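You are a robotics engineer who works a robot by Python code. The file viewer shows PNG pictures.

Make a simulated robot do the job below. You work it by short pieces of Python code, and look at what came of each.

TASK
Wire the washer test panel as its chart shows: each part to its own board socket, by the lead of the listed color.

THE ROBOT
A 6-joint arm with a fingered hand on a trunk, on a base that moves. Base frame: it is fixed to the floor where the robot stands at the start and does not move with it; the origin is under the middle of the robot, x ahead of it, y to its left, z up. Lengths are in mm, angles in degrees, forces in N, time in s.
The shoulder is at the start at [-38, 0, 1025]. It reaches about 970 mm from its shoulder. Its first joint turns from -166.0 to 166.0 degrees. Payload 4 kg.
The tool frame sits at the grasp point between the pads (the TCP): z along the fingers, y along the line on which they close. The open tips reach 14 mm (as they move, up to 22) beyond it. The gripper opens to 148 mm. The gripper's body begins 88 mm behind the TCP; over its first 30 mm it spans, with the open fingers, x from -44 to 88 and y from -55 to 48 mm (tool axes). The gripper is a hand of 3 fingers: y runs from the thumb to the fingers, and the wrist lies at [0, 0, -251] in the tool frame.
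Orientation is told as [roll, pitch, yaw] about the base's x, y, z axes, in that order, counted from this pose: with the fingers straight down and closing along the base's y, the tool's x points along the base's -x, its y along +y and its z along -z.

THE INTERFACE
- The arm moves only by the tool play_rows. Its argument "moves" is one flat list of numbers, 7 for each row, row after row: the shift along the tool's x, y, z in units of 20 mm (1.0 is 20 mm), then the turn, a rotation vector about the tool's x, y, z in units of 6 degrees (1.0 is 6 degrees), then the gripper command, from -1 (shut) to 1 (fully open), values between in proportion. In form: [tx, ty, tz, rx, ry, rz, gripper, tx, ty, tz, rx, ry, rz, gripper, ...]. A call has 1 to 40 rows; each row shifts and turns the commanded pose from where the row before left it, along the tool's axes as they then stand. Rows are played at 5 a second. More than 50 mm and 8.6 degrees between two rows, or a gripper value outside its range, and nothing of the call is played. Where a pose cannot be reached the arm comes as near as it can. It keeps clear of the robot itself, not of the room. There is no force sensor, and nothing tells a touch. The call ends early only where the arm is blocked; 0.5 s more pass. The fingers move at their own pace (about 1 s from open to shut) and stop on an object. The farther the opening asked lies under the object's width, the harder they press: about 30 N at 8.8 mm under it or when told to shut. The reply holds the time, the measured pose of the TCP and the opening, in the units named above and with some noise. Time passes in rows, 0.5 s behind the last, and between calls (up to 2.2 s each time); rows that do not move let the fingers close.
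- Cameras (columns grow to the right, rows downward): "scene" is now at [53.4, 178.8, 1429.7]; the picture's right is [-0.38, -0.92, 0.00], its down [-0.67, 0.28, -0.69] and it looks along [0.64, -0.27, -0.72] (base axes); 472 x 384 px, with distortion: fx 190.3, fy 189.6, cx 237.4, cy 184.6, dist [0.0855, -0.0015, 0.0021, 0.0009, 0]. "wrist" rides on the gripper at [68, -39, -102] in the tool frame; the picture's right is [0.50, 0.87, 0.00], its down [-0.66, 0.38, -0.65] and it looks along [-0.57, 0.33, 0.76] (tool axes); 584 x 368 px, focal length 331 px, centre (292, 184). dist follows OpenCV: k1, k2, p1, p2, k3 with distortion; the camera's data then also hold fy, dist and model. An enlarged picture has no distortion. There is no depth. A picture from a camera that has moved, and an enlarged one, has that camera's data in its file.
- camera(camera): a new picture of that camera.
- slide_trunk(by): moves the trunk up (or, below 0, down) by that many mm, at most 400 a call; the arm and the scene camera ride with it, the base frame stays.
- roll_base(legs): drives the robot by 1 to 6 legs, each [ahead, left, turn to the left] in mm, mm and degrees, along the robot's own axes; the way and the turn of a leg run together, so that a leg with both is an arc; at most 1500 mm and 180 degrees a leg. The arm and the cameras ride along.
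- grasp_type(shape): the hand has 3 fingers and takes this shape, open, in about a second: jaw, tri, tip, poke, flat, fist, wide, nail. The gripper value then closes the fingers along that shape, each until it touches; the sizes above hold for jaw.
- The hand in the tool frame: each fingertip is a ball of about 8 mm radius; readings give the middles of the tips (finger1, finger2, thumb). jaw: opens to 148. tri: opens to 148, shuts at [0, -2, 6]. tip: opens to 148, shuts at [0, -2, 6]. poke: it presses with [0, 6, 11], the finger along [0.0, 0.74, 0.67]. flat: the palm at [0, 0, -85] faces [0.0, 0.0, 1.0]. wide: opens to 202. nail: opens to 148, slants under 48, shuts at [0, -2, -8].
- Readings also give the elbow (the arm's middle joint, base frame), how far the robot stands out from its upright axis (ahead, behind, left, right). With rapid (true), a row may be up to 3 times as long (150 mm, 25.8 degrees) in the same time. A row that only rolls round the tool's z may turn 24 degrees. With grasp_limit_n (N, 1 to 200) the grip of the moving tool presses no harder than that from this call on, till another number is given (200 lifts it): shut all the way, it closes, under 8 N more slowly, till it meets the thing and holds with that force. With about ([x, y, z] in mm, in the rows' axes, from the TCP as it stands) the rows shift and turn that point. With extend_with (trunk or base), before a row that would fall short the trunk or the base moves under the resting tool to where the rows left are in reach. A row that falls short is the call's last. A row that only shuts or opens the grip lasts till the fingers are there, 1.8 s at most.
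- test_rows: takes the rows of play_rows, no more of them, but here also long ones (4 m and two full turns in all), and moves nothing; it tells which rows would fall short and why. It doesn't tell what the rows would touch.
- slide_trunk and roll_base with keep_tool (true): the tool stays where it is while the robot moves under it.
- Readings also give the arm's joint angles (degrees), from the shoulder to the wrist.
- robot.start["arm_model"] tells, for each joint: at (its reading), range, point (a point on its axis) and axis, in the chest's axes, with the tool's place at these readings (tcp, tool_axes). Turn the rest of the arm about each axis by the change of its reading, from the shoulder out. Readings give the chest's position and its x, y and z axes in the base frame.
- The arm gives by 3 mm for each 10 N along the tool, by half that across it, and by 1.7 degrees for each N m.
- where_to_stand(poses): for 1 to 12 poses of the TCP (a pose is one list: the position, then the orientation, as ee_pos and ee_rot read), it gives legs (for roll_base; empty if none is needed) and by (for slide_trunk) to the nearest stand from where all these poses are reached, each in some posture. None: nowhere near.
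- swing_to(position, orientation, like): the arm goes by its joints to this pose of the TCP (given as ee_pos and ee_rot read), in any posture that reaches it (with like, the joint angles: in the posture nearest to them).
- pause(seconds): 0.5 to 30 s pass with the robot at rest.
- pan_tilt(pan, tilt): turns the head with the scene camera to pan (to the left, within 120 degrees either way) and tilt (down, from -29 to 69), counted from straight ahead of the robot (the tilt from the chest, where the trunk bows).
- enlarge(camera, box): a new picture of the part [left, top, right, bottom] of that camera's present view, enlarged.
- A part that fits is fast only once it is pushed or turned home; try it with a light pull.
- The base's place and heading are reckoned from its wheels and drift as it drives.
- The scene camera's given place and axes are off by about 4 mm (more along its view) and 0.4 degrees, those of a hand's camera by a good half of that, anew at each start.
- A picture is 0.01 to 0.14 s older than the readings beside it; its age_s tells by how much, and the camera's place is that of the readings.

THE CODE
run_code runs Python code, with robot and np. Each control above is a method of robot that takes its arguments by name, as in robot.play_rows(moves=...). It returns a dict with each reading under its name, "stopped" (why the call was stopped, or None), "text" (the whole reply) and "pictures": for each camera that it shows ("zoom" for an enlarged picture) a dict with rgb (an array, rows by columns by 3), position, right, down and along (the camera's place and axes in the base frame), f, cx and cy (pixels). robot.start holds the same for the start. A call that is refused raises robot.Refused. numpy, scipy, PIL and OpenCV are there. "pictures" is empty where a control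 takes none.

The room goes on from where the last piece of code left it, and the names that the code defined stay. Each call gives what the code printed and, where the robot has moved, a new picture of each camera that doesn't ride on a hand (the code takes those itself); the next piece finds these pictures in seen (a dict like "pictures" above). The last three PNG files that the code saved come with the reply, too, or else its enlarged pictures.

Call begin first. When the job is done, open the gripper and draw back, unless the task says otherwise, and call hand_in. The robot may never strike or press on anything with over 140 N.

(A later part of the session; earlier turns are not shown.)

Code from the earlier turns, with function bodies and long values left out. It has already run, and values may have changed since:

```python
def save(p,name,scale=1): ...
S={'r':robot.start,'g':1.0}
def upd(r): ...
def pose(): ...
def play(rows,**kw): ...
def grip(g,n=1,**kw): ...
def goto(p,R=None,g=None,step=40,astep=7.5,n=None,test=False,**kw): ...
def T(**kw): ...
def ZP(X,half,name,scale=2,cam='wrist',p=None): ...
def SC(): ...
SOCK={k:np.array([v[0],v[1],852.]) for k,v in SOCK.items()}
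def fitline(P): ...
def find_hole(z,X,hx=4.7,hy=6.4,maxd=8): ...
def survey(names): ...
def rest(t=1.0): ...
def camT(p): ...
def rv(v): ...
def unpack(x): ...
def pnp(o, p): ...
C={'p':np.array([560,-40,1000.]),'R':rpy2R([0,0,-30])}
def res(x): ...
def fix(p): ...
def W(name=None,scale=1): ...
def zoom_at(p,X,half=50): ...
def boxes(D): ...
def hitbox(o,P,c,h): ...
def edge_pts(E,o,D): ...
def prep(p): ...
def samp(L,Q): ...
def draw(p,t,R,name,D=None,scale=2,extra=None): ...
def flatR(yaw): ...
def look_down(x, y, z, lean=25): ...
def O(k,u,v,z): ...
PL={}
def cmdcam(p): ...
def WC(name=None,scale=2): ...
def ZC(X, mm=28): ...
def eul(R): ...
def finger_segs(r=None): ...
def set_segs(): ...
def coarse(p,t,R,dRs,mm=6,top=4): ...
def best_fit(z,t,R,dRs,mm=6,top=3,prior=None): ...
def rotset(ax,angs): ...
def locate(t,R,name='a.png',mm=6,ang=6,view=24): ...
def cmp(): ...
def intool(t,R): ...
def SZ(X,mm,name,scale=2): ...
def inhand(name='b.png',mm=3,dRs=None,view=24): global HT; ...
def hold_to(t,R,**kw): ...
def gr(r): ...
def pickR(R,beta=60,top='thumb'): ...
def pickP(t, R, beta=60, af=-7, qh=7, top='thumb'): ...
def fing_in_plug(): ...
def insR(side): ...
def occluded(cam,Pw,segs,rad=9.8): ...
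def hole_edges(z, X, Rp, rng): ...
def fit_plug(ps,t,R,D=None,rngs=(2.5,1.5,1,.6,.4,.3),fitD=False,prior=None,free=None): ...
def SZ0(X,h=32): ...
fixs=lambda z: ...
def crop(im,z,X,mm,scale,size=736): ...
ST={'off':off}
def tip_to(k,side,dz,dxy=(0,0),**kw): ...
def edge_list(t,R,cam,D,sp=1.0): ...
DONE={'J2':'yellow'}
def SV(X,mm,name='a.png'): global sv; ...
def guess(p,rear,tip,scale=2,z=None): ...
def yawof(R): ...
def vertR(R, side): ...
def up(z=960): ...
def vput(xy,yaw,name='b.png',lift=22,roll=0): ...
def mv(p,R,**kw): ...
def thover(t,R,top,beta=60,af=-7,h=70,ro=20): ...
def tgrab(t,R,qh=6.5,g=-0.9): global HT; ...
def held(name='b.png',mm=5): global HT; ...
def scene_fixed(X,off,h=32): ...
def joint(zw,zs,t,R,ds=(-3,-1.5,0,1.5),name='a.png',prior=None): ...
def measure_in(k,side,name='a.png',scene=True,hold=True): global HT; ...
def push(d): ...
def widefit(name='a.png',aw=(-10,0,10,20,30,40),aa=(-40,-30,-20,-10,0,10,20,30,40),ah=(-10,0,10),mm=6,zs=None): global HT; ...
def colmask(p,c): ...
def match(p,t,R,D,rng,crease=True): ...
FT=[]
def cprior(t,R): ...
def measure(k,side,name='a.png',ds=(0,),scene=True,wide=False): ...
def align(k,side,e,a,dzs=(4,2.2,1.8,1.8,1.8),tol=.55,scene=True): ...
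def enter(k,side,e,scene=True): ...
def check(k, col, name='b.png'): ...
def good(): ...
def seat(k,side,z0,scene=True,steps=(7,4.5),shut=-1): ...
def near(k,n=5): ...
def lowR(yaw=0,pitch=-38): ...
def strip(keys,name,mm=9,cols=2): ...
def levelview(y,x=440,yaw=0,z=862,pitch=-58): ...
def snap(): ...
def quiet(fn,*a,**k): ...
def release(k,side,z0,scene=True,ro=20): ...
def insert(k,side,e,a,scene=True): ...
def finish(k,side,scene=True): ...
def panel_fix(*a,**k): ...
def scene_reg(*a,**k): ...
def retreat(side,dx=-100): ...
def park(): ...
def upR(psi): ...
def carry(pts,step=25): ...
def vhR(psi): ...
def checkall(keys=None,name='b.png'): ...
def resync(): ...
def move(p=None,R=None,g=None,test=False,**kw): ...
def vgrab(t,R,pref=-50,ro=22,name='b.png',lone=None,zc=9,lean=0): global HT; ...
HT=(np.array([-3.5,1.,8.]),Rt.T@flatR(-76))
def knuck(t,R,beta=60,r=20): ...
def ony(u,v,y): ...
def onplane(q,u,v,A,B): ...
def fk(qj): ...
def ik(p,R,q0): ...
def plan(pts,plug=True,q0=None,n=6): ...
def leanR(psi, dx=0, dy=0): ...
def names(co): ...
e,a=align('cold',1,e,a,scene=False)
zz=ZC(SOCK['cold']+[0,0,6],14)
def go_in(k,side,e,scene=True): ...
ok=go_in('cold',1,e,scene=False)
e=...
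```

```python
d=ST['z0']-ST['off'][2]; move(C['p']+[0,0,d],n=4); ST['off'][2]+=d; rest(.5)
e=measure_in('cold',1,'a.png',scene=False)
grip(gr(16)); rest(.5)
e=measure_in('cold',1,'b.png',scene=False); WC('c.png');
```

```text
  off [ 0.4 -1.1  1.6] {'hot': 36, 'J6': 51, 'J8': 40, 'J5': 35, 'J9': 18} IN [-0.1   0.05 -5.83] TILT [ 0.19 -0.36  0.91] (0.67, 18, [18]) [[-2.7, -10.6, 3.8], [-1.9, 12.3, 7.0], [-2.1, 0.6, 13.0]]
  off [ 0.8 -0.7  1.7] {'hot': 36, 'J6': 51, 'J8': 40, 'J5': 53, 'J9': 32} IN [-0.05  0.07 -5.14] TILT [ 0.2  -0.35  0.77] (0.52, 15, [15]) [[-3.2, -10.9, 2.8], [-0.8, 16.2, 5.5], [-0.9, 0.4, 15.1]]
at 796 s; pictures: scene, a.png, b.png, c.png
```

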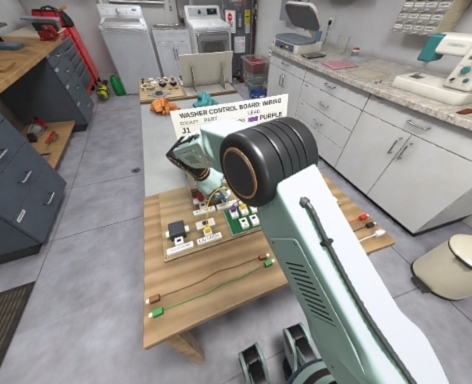

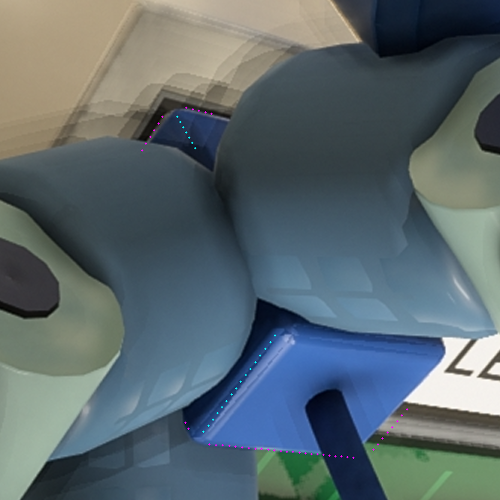

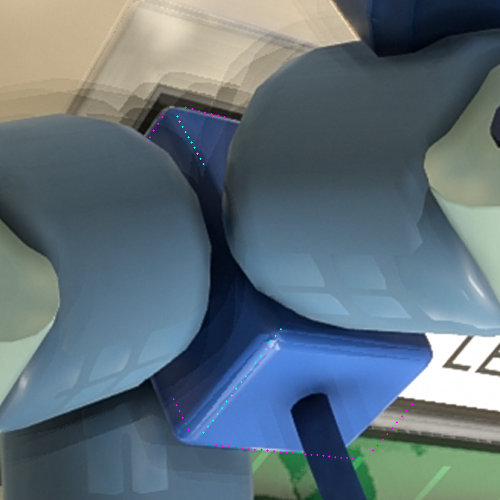

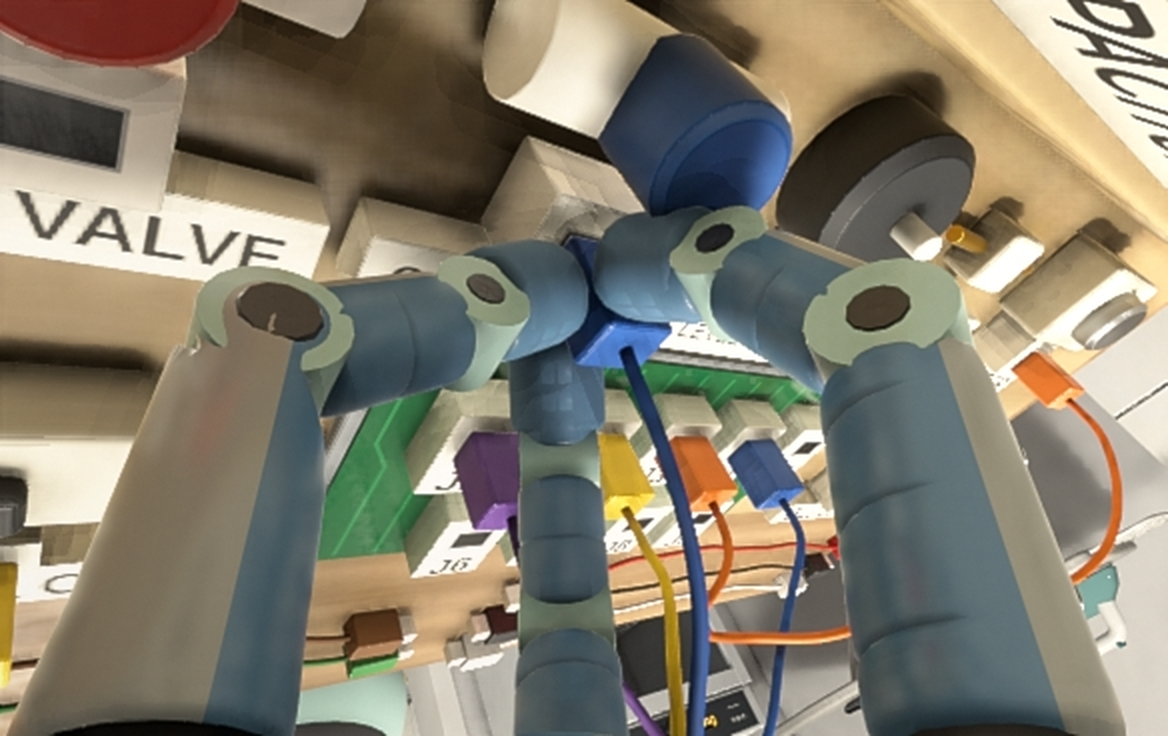

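```python
tp=C['p']+C['R']@HT[0]; Rp=C['R']@HT[1]
move(C['p']+[0,0,6],n=4); rest(.5); HT=intool(tp,Rp)
e=measure_in('cold',1,'b.png',scene=False); WC('c.png'); print(S['r']['fingertips'])
```

```text
off [ 1.3 -0.3  3.9] {'hot': 32, 'J6': 56, 'J8': 41, 'J5': 56, 'J9': 19} IN [-0.2   0.13 -6.26] TILT [ 0.36 -1.45  1.43] (0.72, 26, [26]) [[-7.7, -14.2, 1.1], [-5.8, 14.8, 5.6], [-4.6, -0.2, 13.9]]
[[14.7, 6.3, 4.6], [-14.3, 1.6, 4.8], [0.6, -6.5, 2.3]]
at 798 s; pictures: scene, b.png, c.png
```

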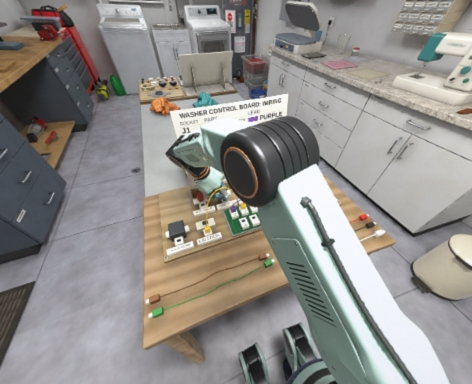

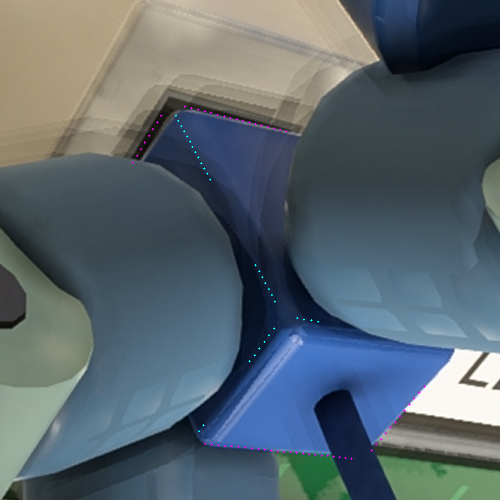

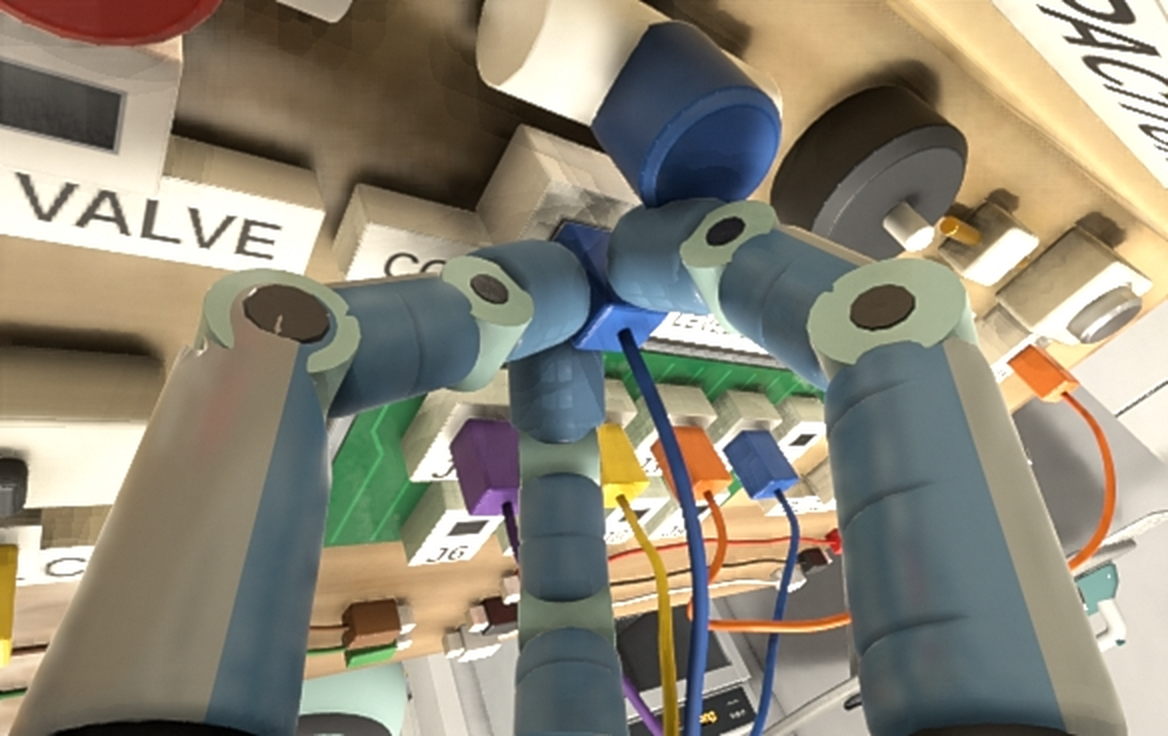

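```python
tp=C['p']+C['R']@HT[0]; Rp=C['R']@HT[1]
move(C['p']+[0,0,2],n=2); grip(gr(19)); rest(.5); HT=intool(tp,Rp)
e=measure_in('cold',1,'b.png',scene=False); print(S['r']['fingertips'],S['r']['gripper_width'],HT[0]); WC('c.png');
```

```text
off [ 1.  -0.1  3.5] {'hot': 31, 'J6': 56, 'J8': 26, 'J5': 56, 'J9': 18} IN [-0.1   0.04 -5.59] TILT [0.82 0.25 1.29] (0.45, 24, [24]) [[-9.9, -14.8, -2.2], [-9.4, 18.2, -1.6], [1.8, 0.2, 22.9]]
[[16.0, 9.5, 6.1], [-17.1, 9.3, 5.7], [0.6, -17.9, 5.8]] 22.6 [ 0.92  3.57 13.85]
at 800 s; pictures: scene, b.png, c.png
```

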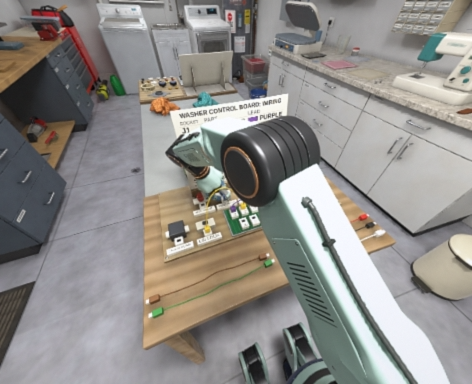

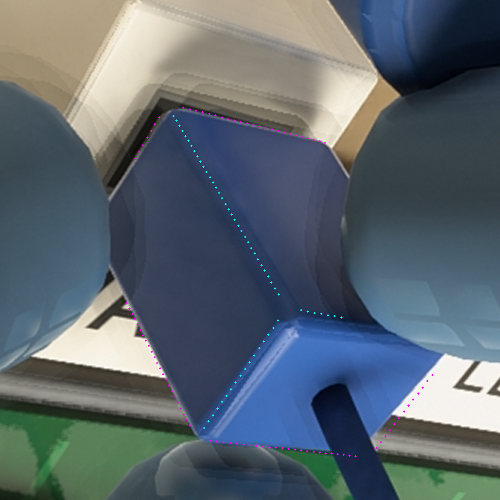

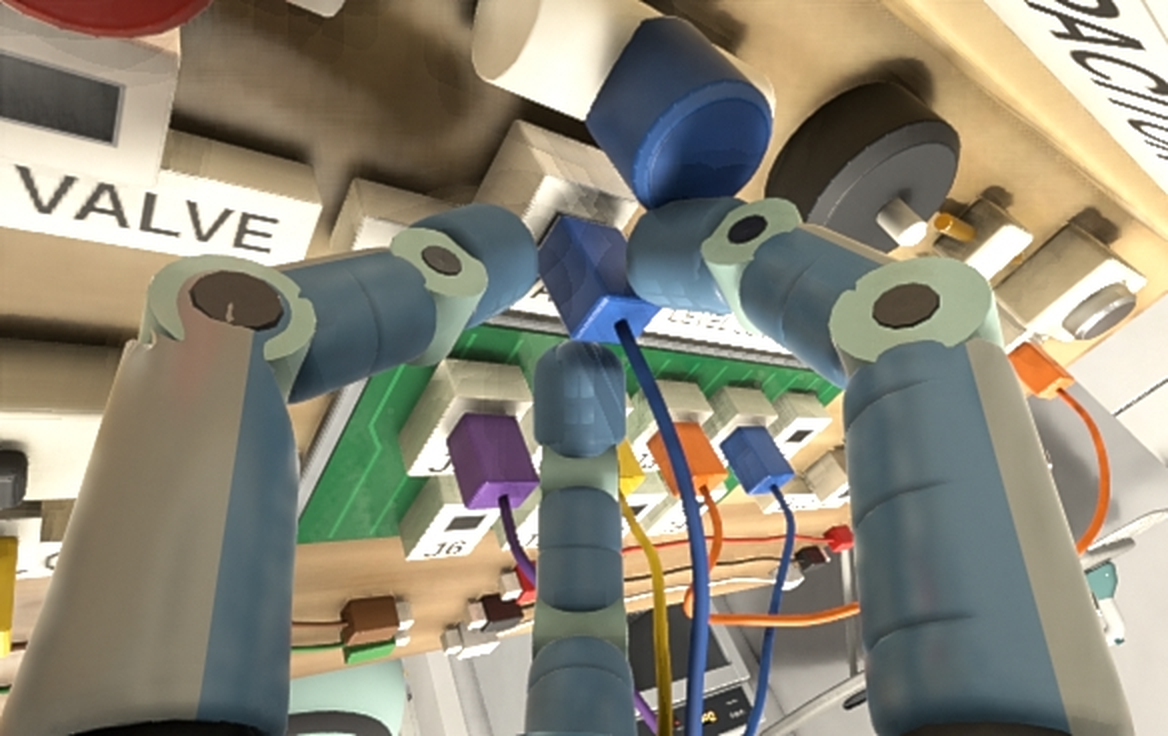

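```python
tp=C['p']+C['R']@HT[0]; Rp=C['R']@HT[1]
move(C['p']+[.7,0,2],n=2); HT=intool(tp,Rp); grip(-0.91); rest(.5); grip(-1,2)
e=measure_in('cold',1,'b.png',scene=False); ST['z0']=ST['off'][2]
for d in (4,3):
    push(d); e=measure_in('cold',1,'a.png',scene=False)
WC('c.png');
```

```text
off [0.1 0.6 3.6] {'hot': 29, 'J6': 56, 'J8': 28, 'J5': 54, 'J9': 34} IN [-0.12  0.08 -6.41] TILT [-0.64 -0.55  0.25] (0.52, 13, [13]) [[-11.8, -12.1, 2.2], [-11.0, 11.2, 1.1], [-8.1, -1.0, 13.2]]
  off [0.2 0.3 0.6] {'hot': 30, 'J6': 56, 'J8': 18, 'J5': 52, 'J9': 30} IN [-0.08  0.08 -7.35] TILT [-0.29 -0.37  0.3 ] (0.64, 16, [16]) [[-11.8, -11.9, 2.7], [-13.0, 11.3, 0.2], [-10.0, 0.0, 12.3]]
  off [ 0.3  0.5 -0.8] {'hot': 31, 'J6': 56, 'J8': 26, 'J5': 41, 'J9': 32} IN [-0.12  0.07 -7.78] TILT [-0.36 -0.8   0.54] (0.64, 16, [16]) [[-10.5, -11.2, 2.4], [-11.4, 11.2, 1.1], [-8.8, -0.1, 12.1]]
at 806 s; pictures: scene, b.png, a.png, c.png
```

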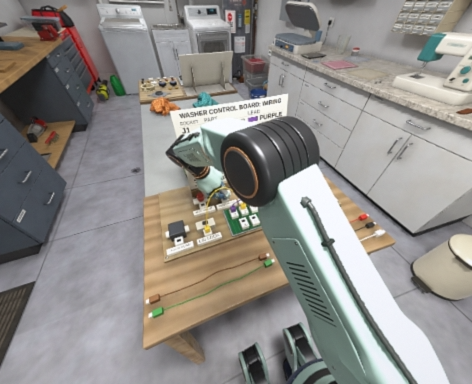

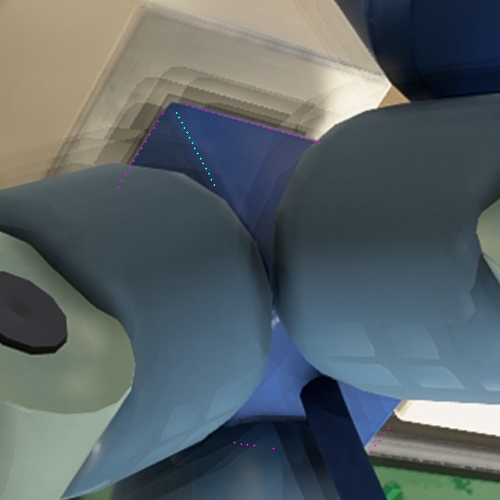

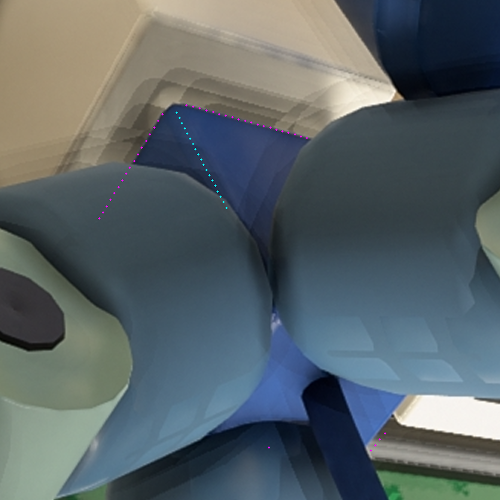

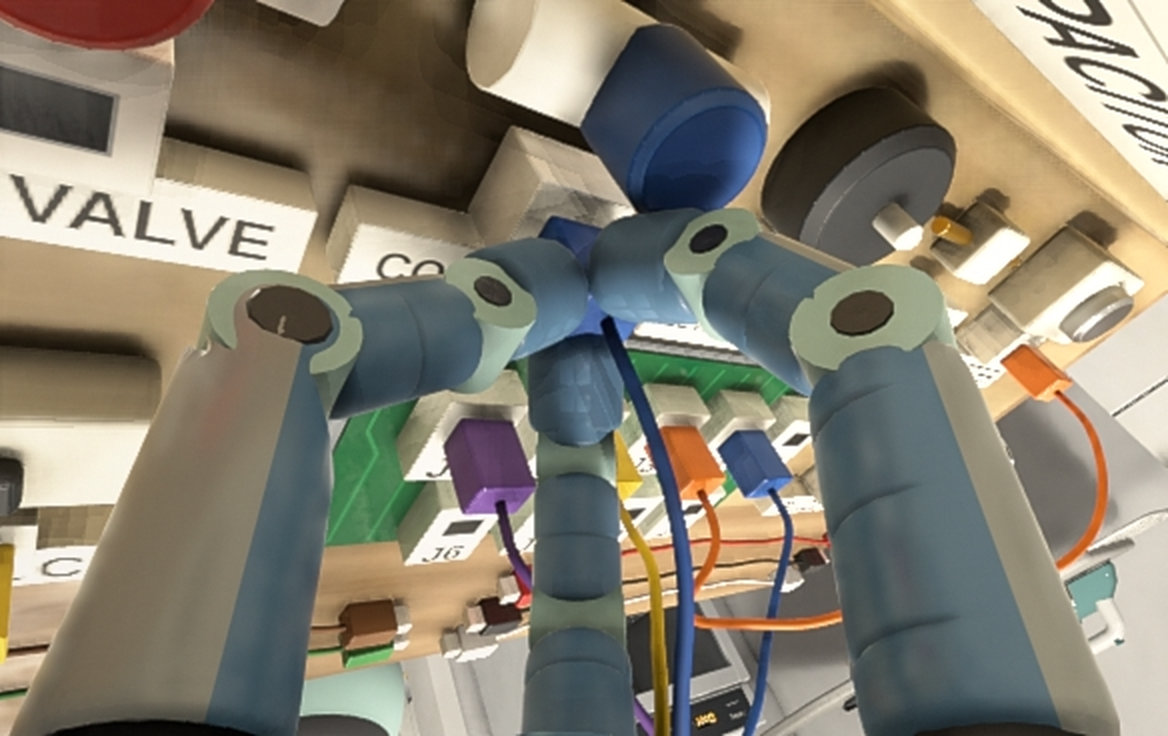

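```python
for d in (2.5,2):
    push(d); e=measure_in('cold',1,'a.png' if d==2 else 'b.png',scene=False); print('give',ST['z0']-ST['off'][2])
```

```text
off [ 0.1  0.3 -2. ] {'hot': 35, 'J6': 56, 'J8': 27, 'J5': 39, 'J9': 28} IN [-0.1   0.08 -8.95] TILT [-0.21 -0.5   0.69] (0.67, 16, [16]) [[-10.4, -11.2, 2.6], [-11.2, 11.2, 1.5], [-8.7, -0.2, 12.4]]
give 5.6271019070343264
  off [-0.1  0.1 -3.5] {'hot': 37, 'J6': 56, 'J8': 27, 'J5': 51, 'J9': 19} IN [-0.08  0.1  -9.16] TILT [ 0.09 -0.06  1.24] (0.65, 17, [17]) [[-10.9, -11.7, 2.0], [-10.8, 11.3, 1.8], [-8.3, -0.2, 12.6]]
give 7.082931192536166
at 808 s; pictures: scene, b.png, a.png
```

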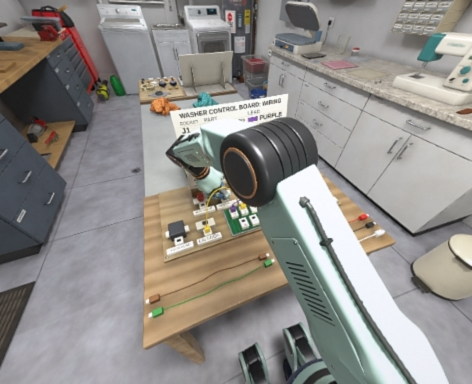

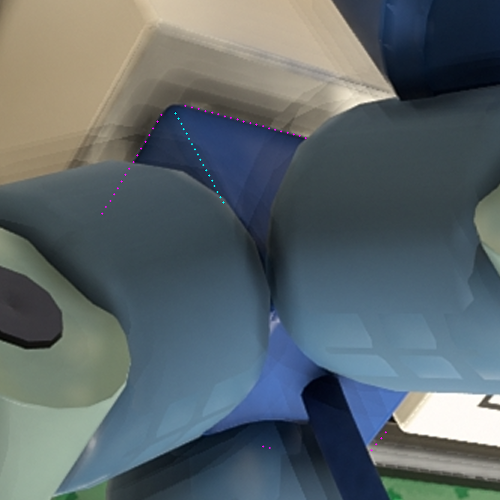

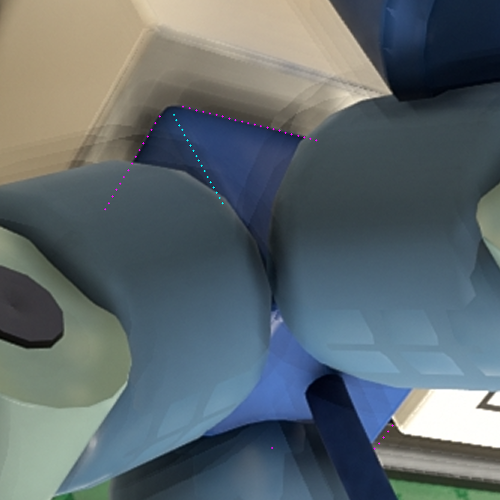

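```python
DONE['cold']='blue'
e=release('cold',1,ST['z0'],scene=False,ro=20)
move(C['p']+[0,8,14],step=10); rest(.5); WC('b.png');
```

```text
off [1.4 0.  3.4] {'hot': 35, 'J6': 56, 'J8': 26, 'J5': 56, 'J9': 18} IN [-0.27 -0.04 -8.97] TILT [-0.27  0.93  1.08] (0.76, 29, [29]) [[-10.5, -13.3, 1.7], [-10.1, 15.4, -0.7], [-3.4, -0.1, 18.6]]
at 813 s; pictures: scene, c.png, b.png
```

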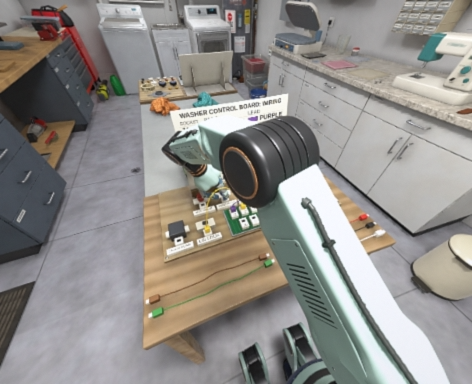

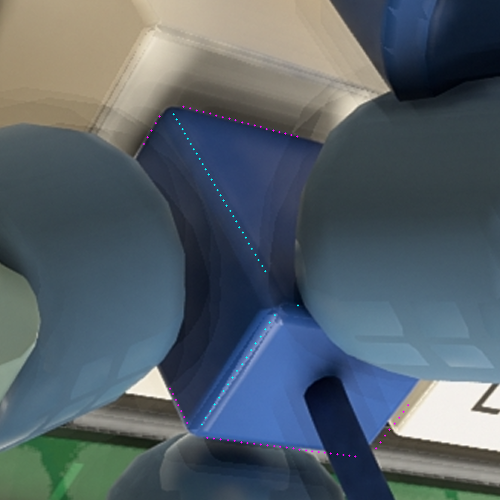

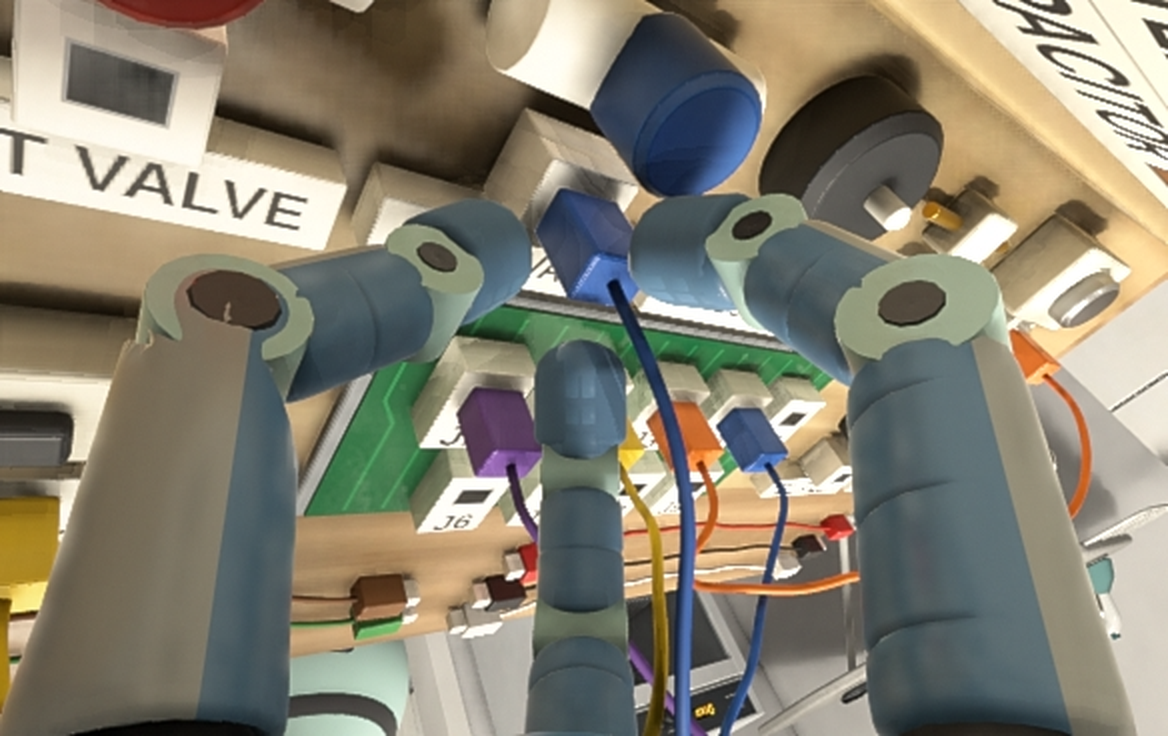

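```python
move(C['p']+[0,45,55],step=15); mv([725,120,1040],C['R'],step=25); mv([560,100,1050],[0,0,-150]); mv([500,-100,1050],[0,0,-80]); park()
checkall(None,'b.png'); SV([670,-20,880],220,'a.png');
```

```text
J2 depth [ 0.01  0.01 -9.8 ] [-0.21  0.04 -0.06] (0.85, 63, [63])
lid depth [ 0.   -0.06 -9.03] [ 1.22 -0.13 -0.2 ] (0.72, 63, [63])
J1 depth [ 0.04  0.   -9.29] [-0.44 -0.28 -0.08] (0.6, 53, [53])
level depth [ 0.02  0.01 -9.  ] [-0.28 -0.03 -0.04] (0.68, 60, [60])
J3 depth [ 0.03  0.01 -9.37] [-0.33 -0.11  0.01] (0.83, 73, [73])
shift depth [ 0.04  0.01 -9.3 ] [-0.44  0.05 -0.01] (0.73, 64, [64])
J4 depth [ 0.01 -0.03 -9.18] [ 0.36 -0.55  0.07] (0.68, 60, [60])
cold depth [ 0.01  0.01 -9.83] [ 0.01 -0.02 -0.02] (0.59, 44, [44])
at 822 s; pictures: scene, b.png, a.png
```

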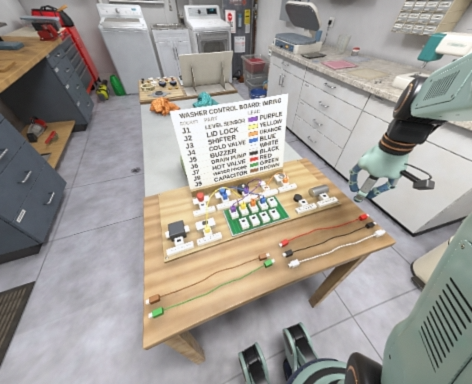

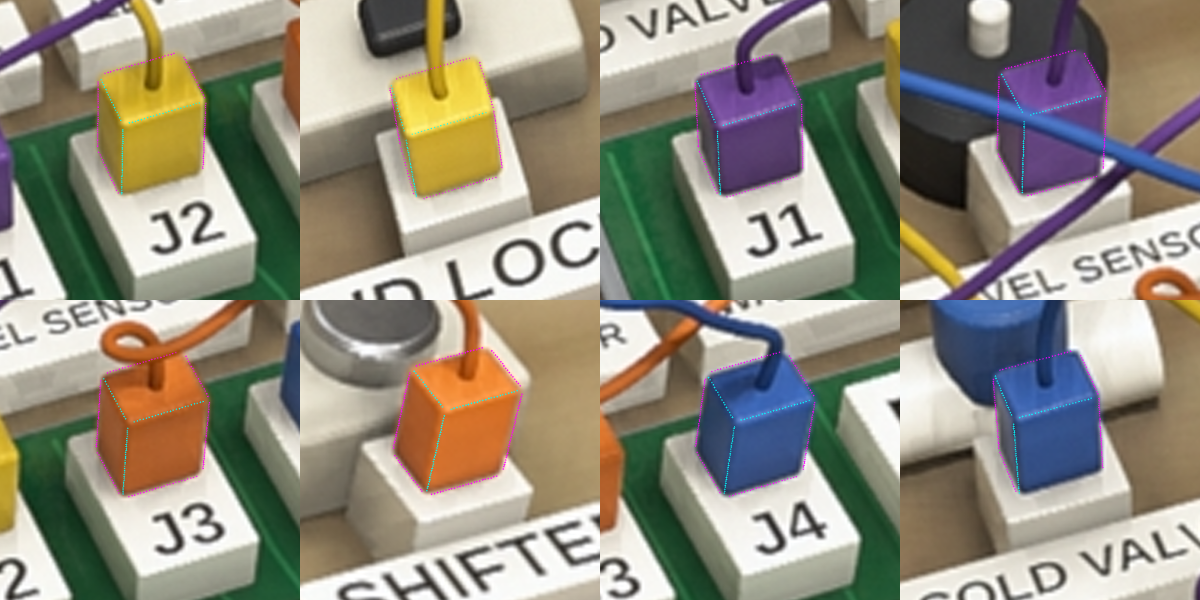

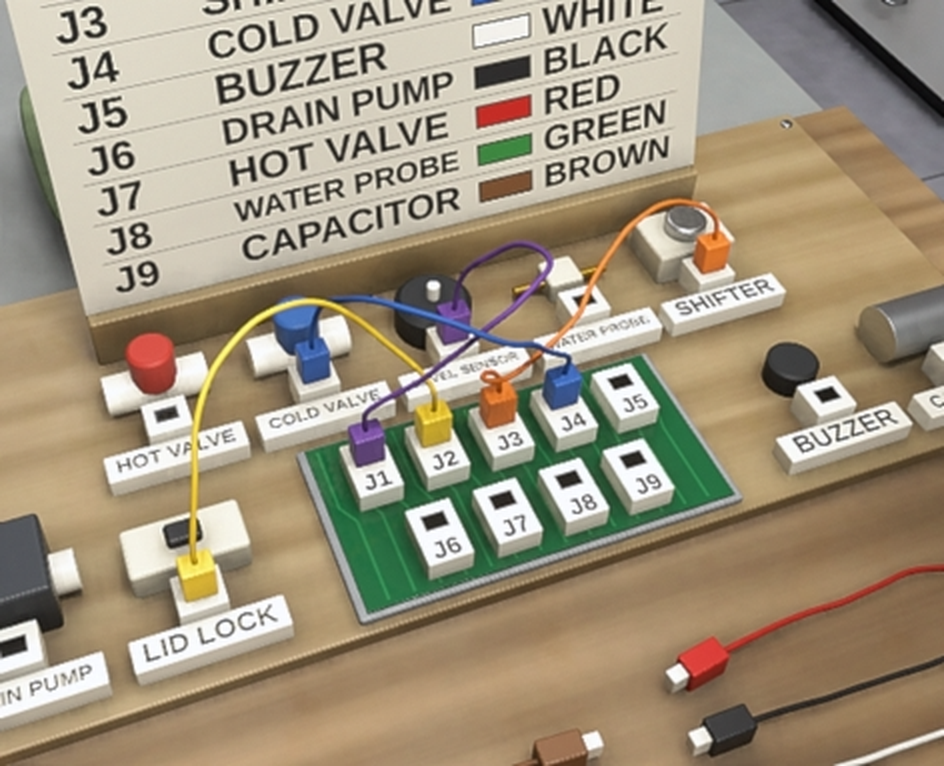

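```python
print({k:(np.round(v[0],1),round(yawof(v[1]),1)) if isinstance(v,tuple) else v for k,v in PL.items()})
plan([([467,-71,900],[0,0,-60]),([467,-130,990],[0,0,-60]),([467,-320,1125],[0,0,-60]),([467,-380,1165],[0,0,-60]),([532,-170,1165],[0,0,-60]),([530,-40,1040],[0,0,-60]),([525,200,850],[0,0,-60])],plug=False)
SV([490,-200,828],230,'a.png');
```

```text
{'blueO': (array([409.9, 323.3, 828.2]), np.float64(90.0)), 'greenO': (array([450.7, 329.2, 828.2]), np.float64(90.0)), 'brownO': (array([485.1, 329. , 828.2]), np.float64(90.0)), 'orangeO': (array([520.7, 324.8, 828.2]), np.float64(90.0)), 'yellowO': (array([554.4, 328.9, 828.2]), np.float64(90.0)), 'blueI': (array([415.8,   1. , 828.2]), np.float64(-90.0)), 'greenI': (array([450. ,   6.5, 828.2]), np.float64(-90.0)), 'brownI': (array([483.8,   6.5, 828.2]), np.float64(-90.0)), 'orangeI': (array([518.2,   2.5, 828.2]), np.float64(-90.0)), 'yellowI': (array([552.5,   6.7, 828.2]), np.float64(-90.0)), 'whiteI': (array([433.1, -71.3, 828.2]), np.float64(90.0)), 'blackI': (array([467. , -70.8, 828.2]), np.float64(90.0)), 'redI': (array([501.1, -70.7, 828.2]), np.float64(90.0)), 'purpleI': (array([533.3, -65.1, 828.2]), np.float64(90.0)), 'whiteO': (array([ 431.9, -396.5,  828.2]), np.float64(-90.0)), 'blackO': (array([ 466.2, -396.4,  828.2]), np.float64(-90.0)), 'redO': (array([ 500.3, -396.1,  828.2]), np.float64(-90.0)), 'purpleO': (array([ 537.5, -390.7,  828.2]), np.float64(-90.0))}
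[467. -71. 900.] [ 14.  -5. 135.   4.  39. -47.] margin 12 err 0.0
[ 467. -130.  990.] [ 26. -11. 125.   6.  57. -59.] margin 13 err 0.0
[ 467. -320. 1125.] [ 53.   3.  89.   9.  82. -84.] margin 27 err 0.0
[ 467. -380. 1165.] [ 58.  11.  72.   9.  92. -88.] margin 23 err 0.0
[ 532. -170. 1165.] [ 30.  -5.  89.   5.  87. -60.] margin 25 err 0.0
[ 530.  -40. 1040.] [  7.  -9. 113.   1.  66. -38.] margin 31 err 0.0
[525. 200. 850.] [-30.  14. 120.  -9.  37.   6.] margin 25 err 0.0
at 822 s; pictures: a.png
```

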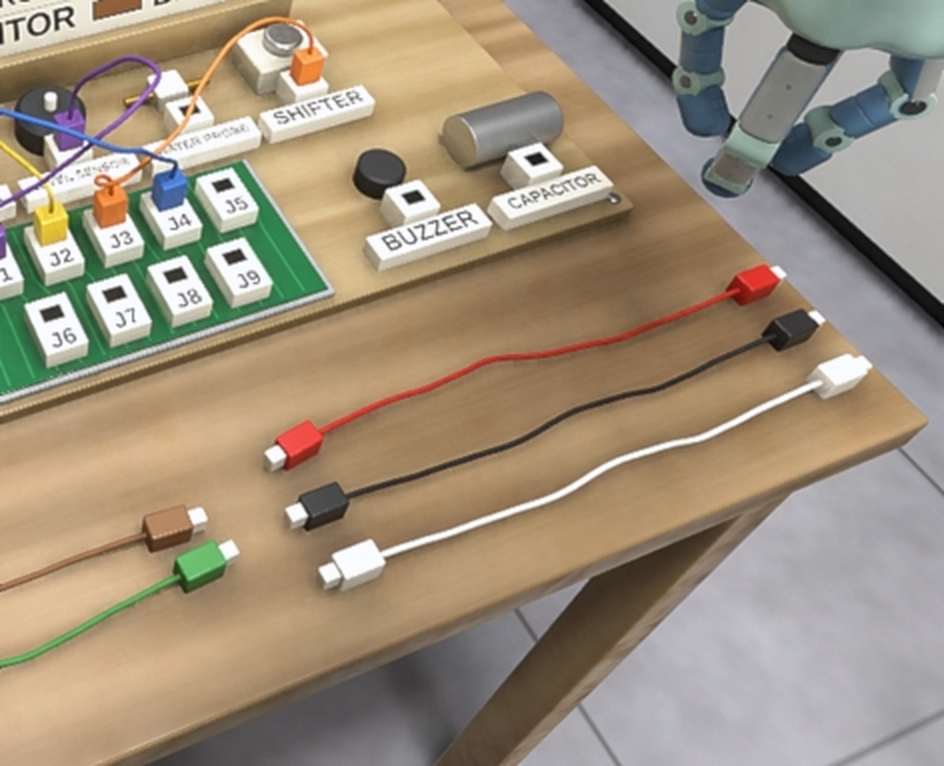

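```python
ST['col']='black'; FT.clear()
mv([467,-100,960],[0,0,-60])
t,R=vgrab(*PL['blackI'],pref=-60,ro=21); WC('c.png');
```

```text
plug [470.18 -70.12 829.91] [ 1.77 -0.22 90.45] (0.51, 49, [49])
plug [471.35 -70.47 829.59] [ 3.78 -0.83 89.97] (0.69, 51, [51])
in hand [-4.21  5.31  7.35] a [0.41 0.91 0.02] h [-0.04  0.04 -1.  ] (0.74, 35, [35]) [[11.7, 6.2, 3.8], [-15.9, 9.2, 6.4], [0.4, -14.2, 4.9]]
[ 3.01  0.95 84.38]
at 830 s; pictures: scene, b.png, c.png
```

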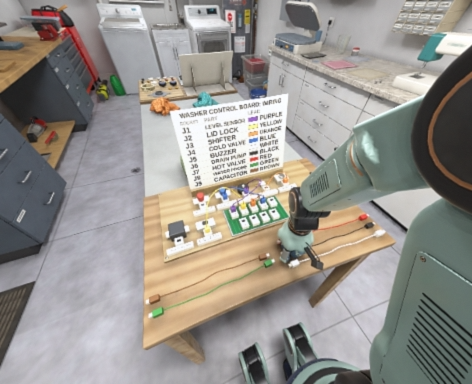

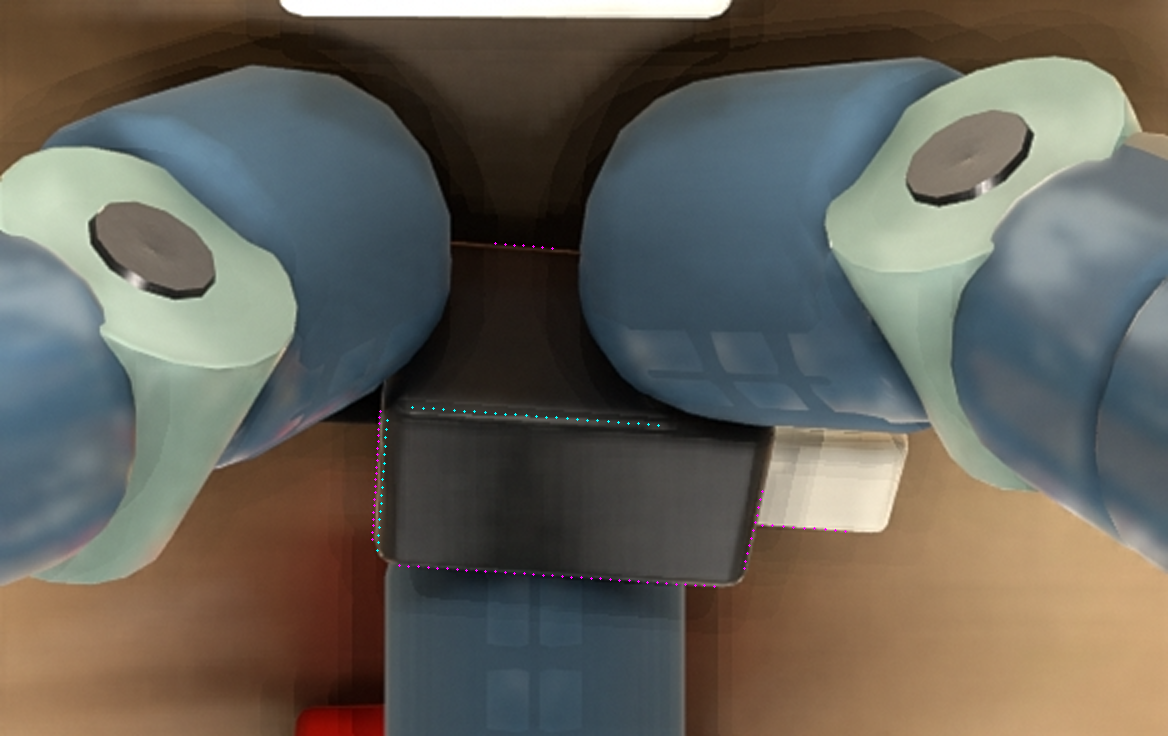

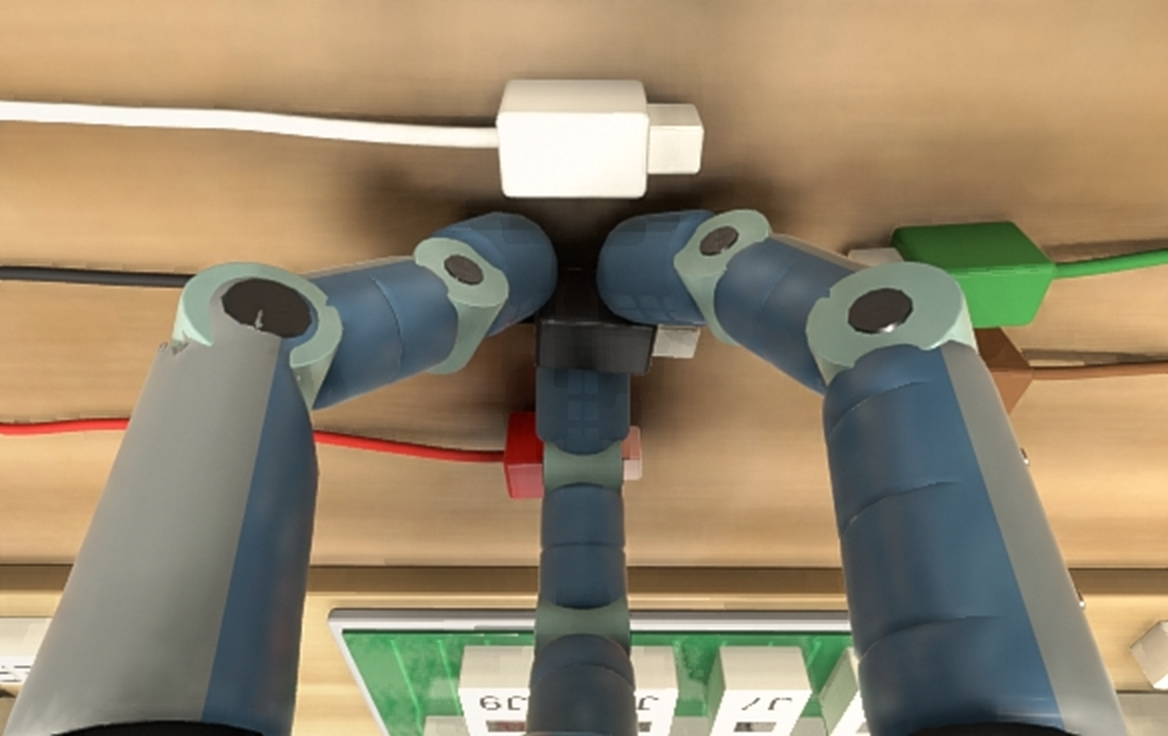

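```python
move(C['p']+[0,0,25],step=8); rest(.5); t,R=inhand('b.png',dRs=rotset([0,0,1],[-10,0,10]))
assert np.linalg.norm(HT[0][:2])<9 and HT[0][2]<11
for P in ([467,-71,900],[467,-100,1000],[467,-170,1090],[467,-250,1135],[467,-300,1150]): mv(P,C['R'],step=15)
rest(.5); SV([470,-300,930],240,'a.png');
```

```text
in hand [-2.46  6.91  5.79] a [0.2  0.97 0.15] h [ 0.25  0.1  -0.96] (0.64, 23, [23]) [[10.4, 5.1, 4.4], [-12.8, 6.3, 5.1], [0.4, -11.4, 4.3]]
at 841 s; pictures: scene, b.png, a.png
```

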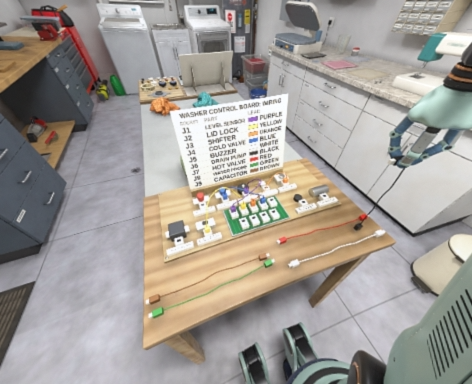

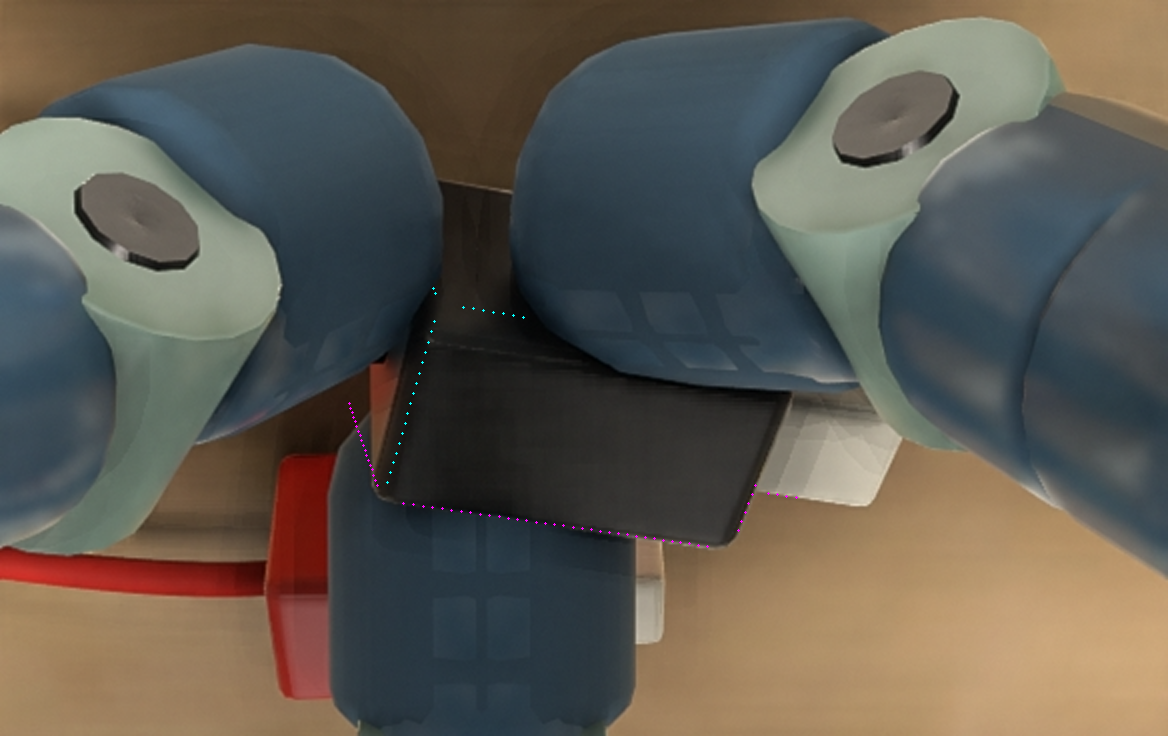

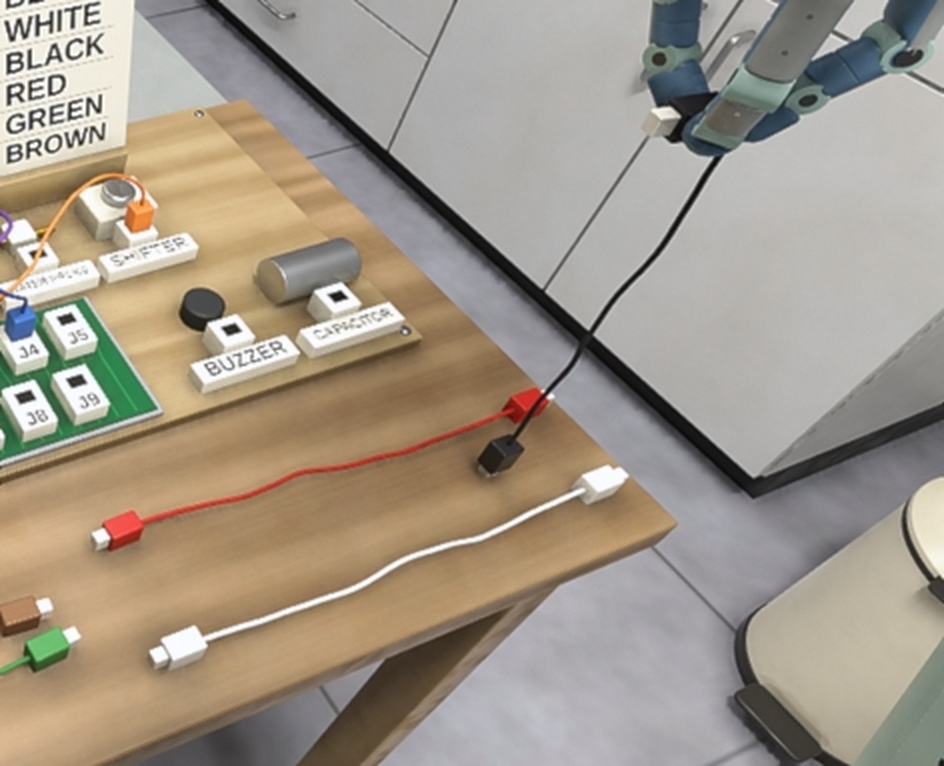

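```python
mv([467,-300,1175],C['R'],step=8); mv([540,-200,1175],C['R'],step=6); rest(2)
mv([540,-200,1147],C['R'],step=6); rest(1); SV([520,-200,930],240,'a.png');
```

```text
at 852 s; pictures: scene, a.png
```

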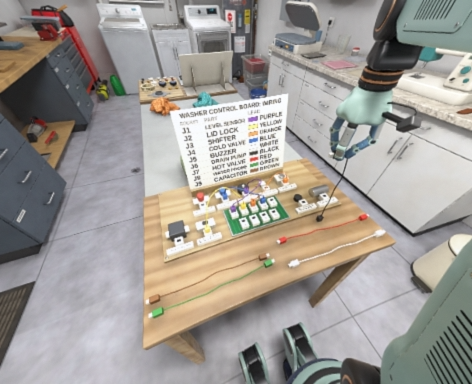

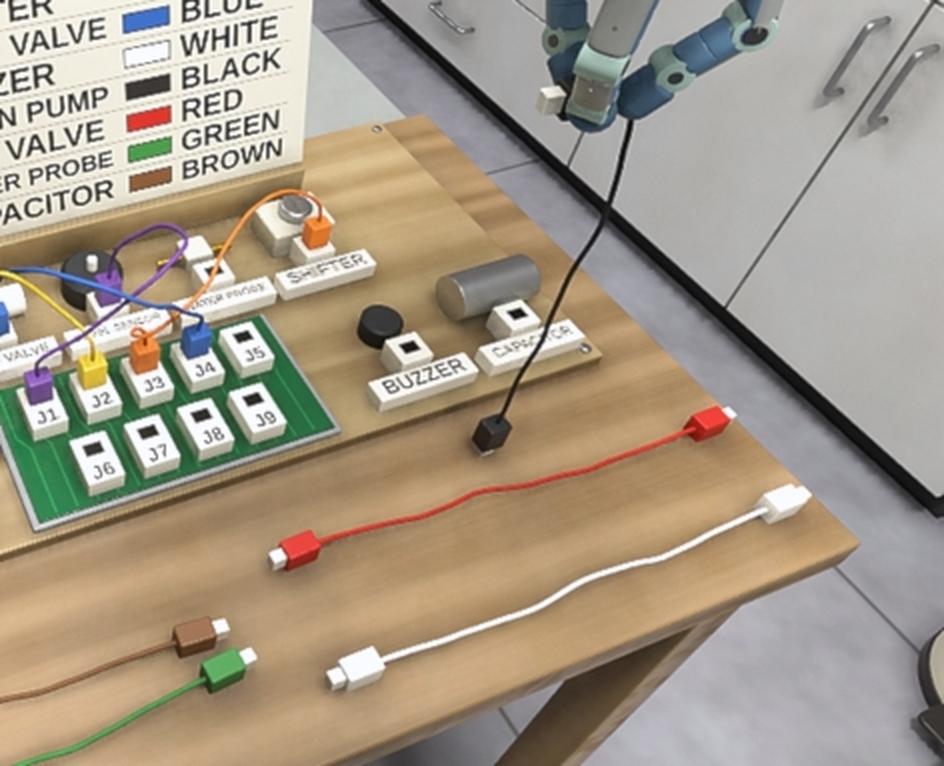

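```python
for P in ([540,-130,1135],[540,-40,1090],[537,50,1010],[532,130,920],[527,200,862]): mv(P,C['R'],step=15)
rest(.5); t,R=widefit('b.png',aw=(-20,-10,0,10,20),aa=(-30,-20,-10,0,10,20,30),ah=(-10,0,10)); print(eul(R)); WC('c.png');
```

```text
[(0.76, 25, [25]), (0.75, 24, [24]), (0.71, 24, [24]), (0.74, 23, [23]), (0.74, 23, [23]), (0.74, 23, [23]), (0.74, 23, [23]), (0.57, 13, [13]), (0.5, 12, [12]), (0.22, 9, [9])]
[-3.93  7.88  6.58] lean 85.1 [[1.3, 12.6, 7.5], [-4.2, -7.9, -2.0], [-16.4, 8.3, 4.5]] [ 81.32 -25.33   7.34]
[-21.86   4.9   77.23]
at 863 s; pictures: scene, b.png, c.png
```

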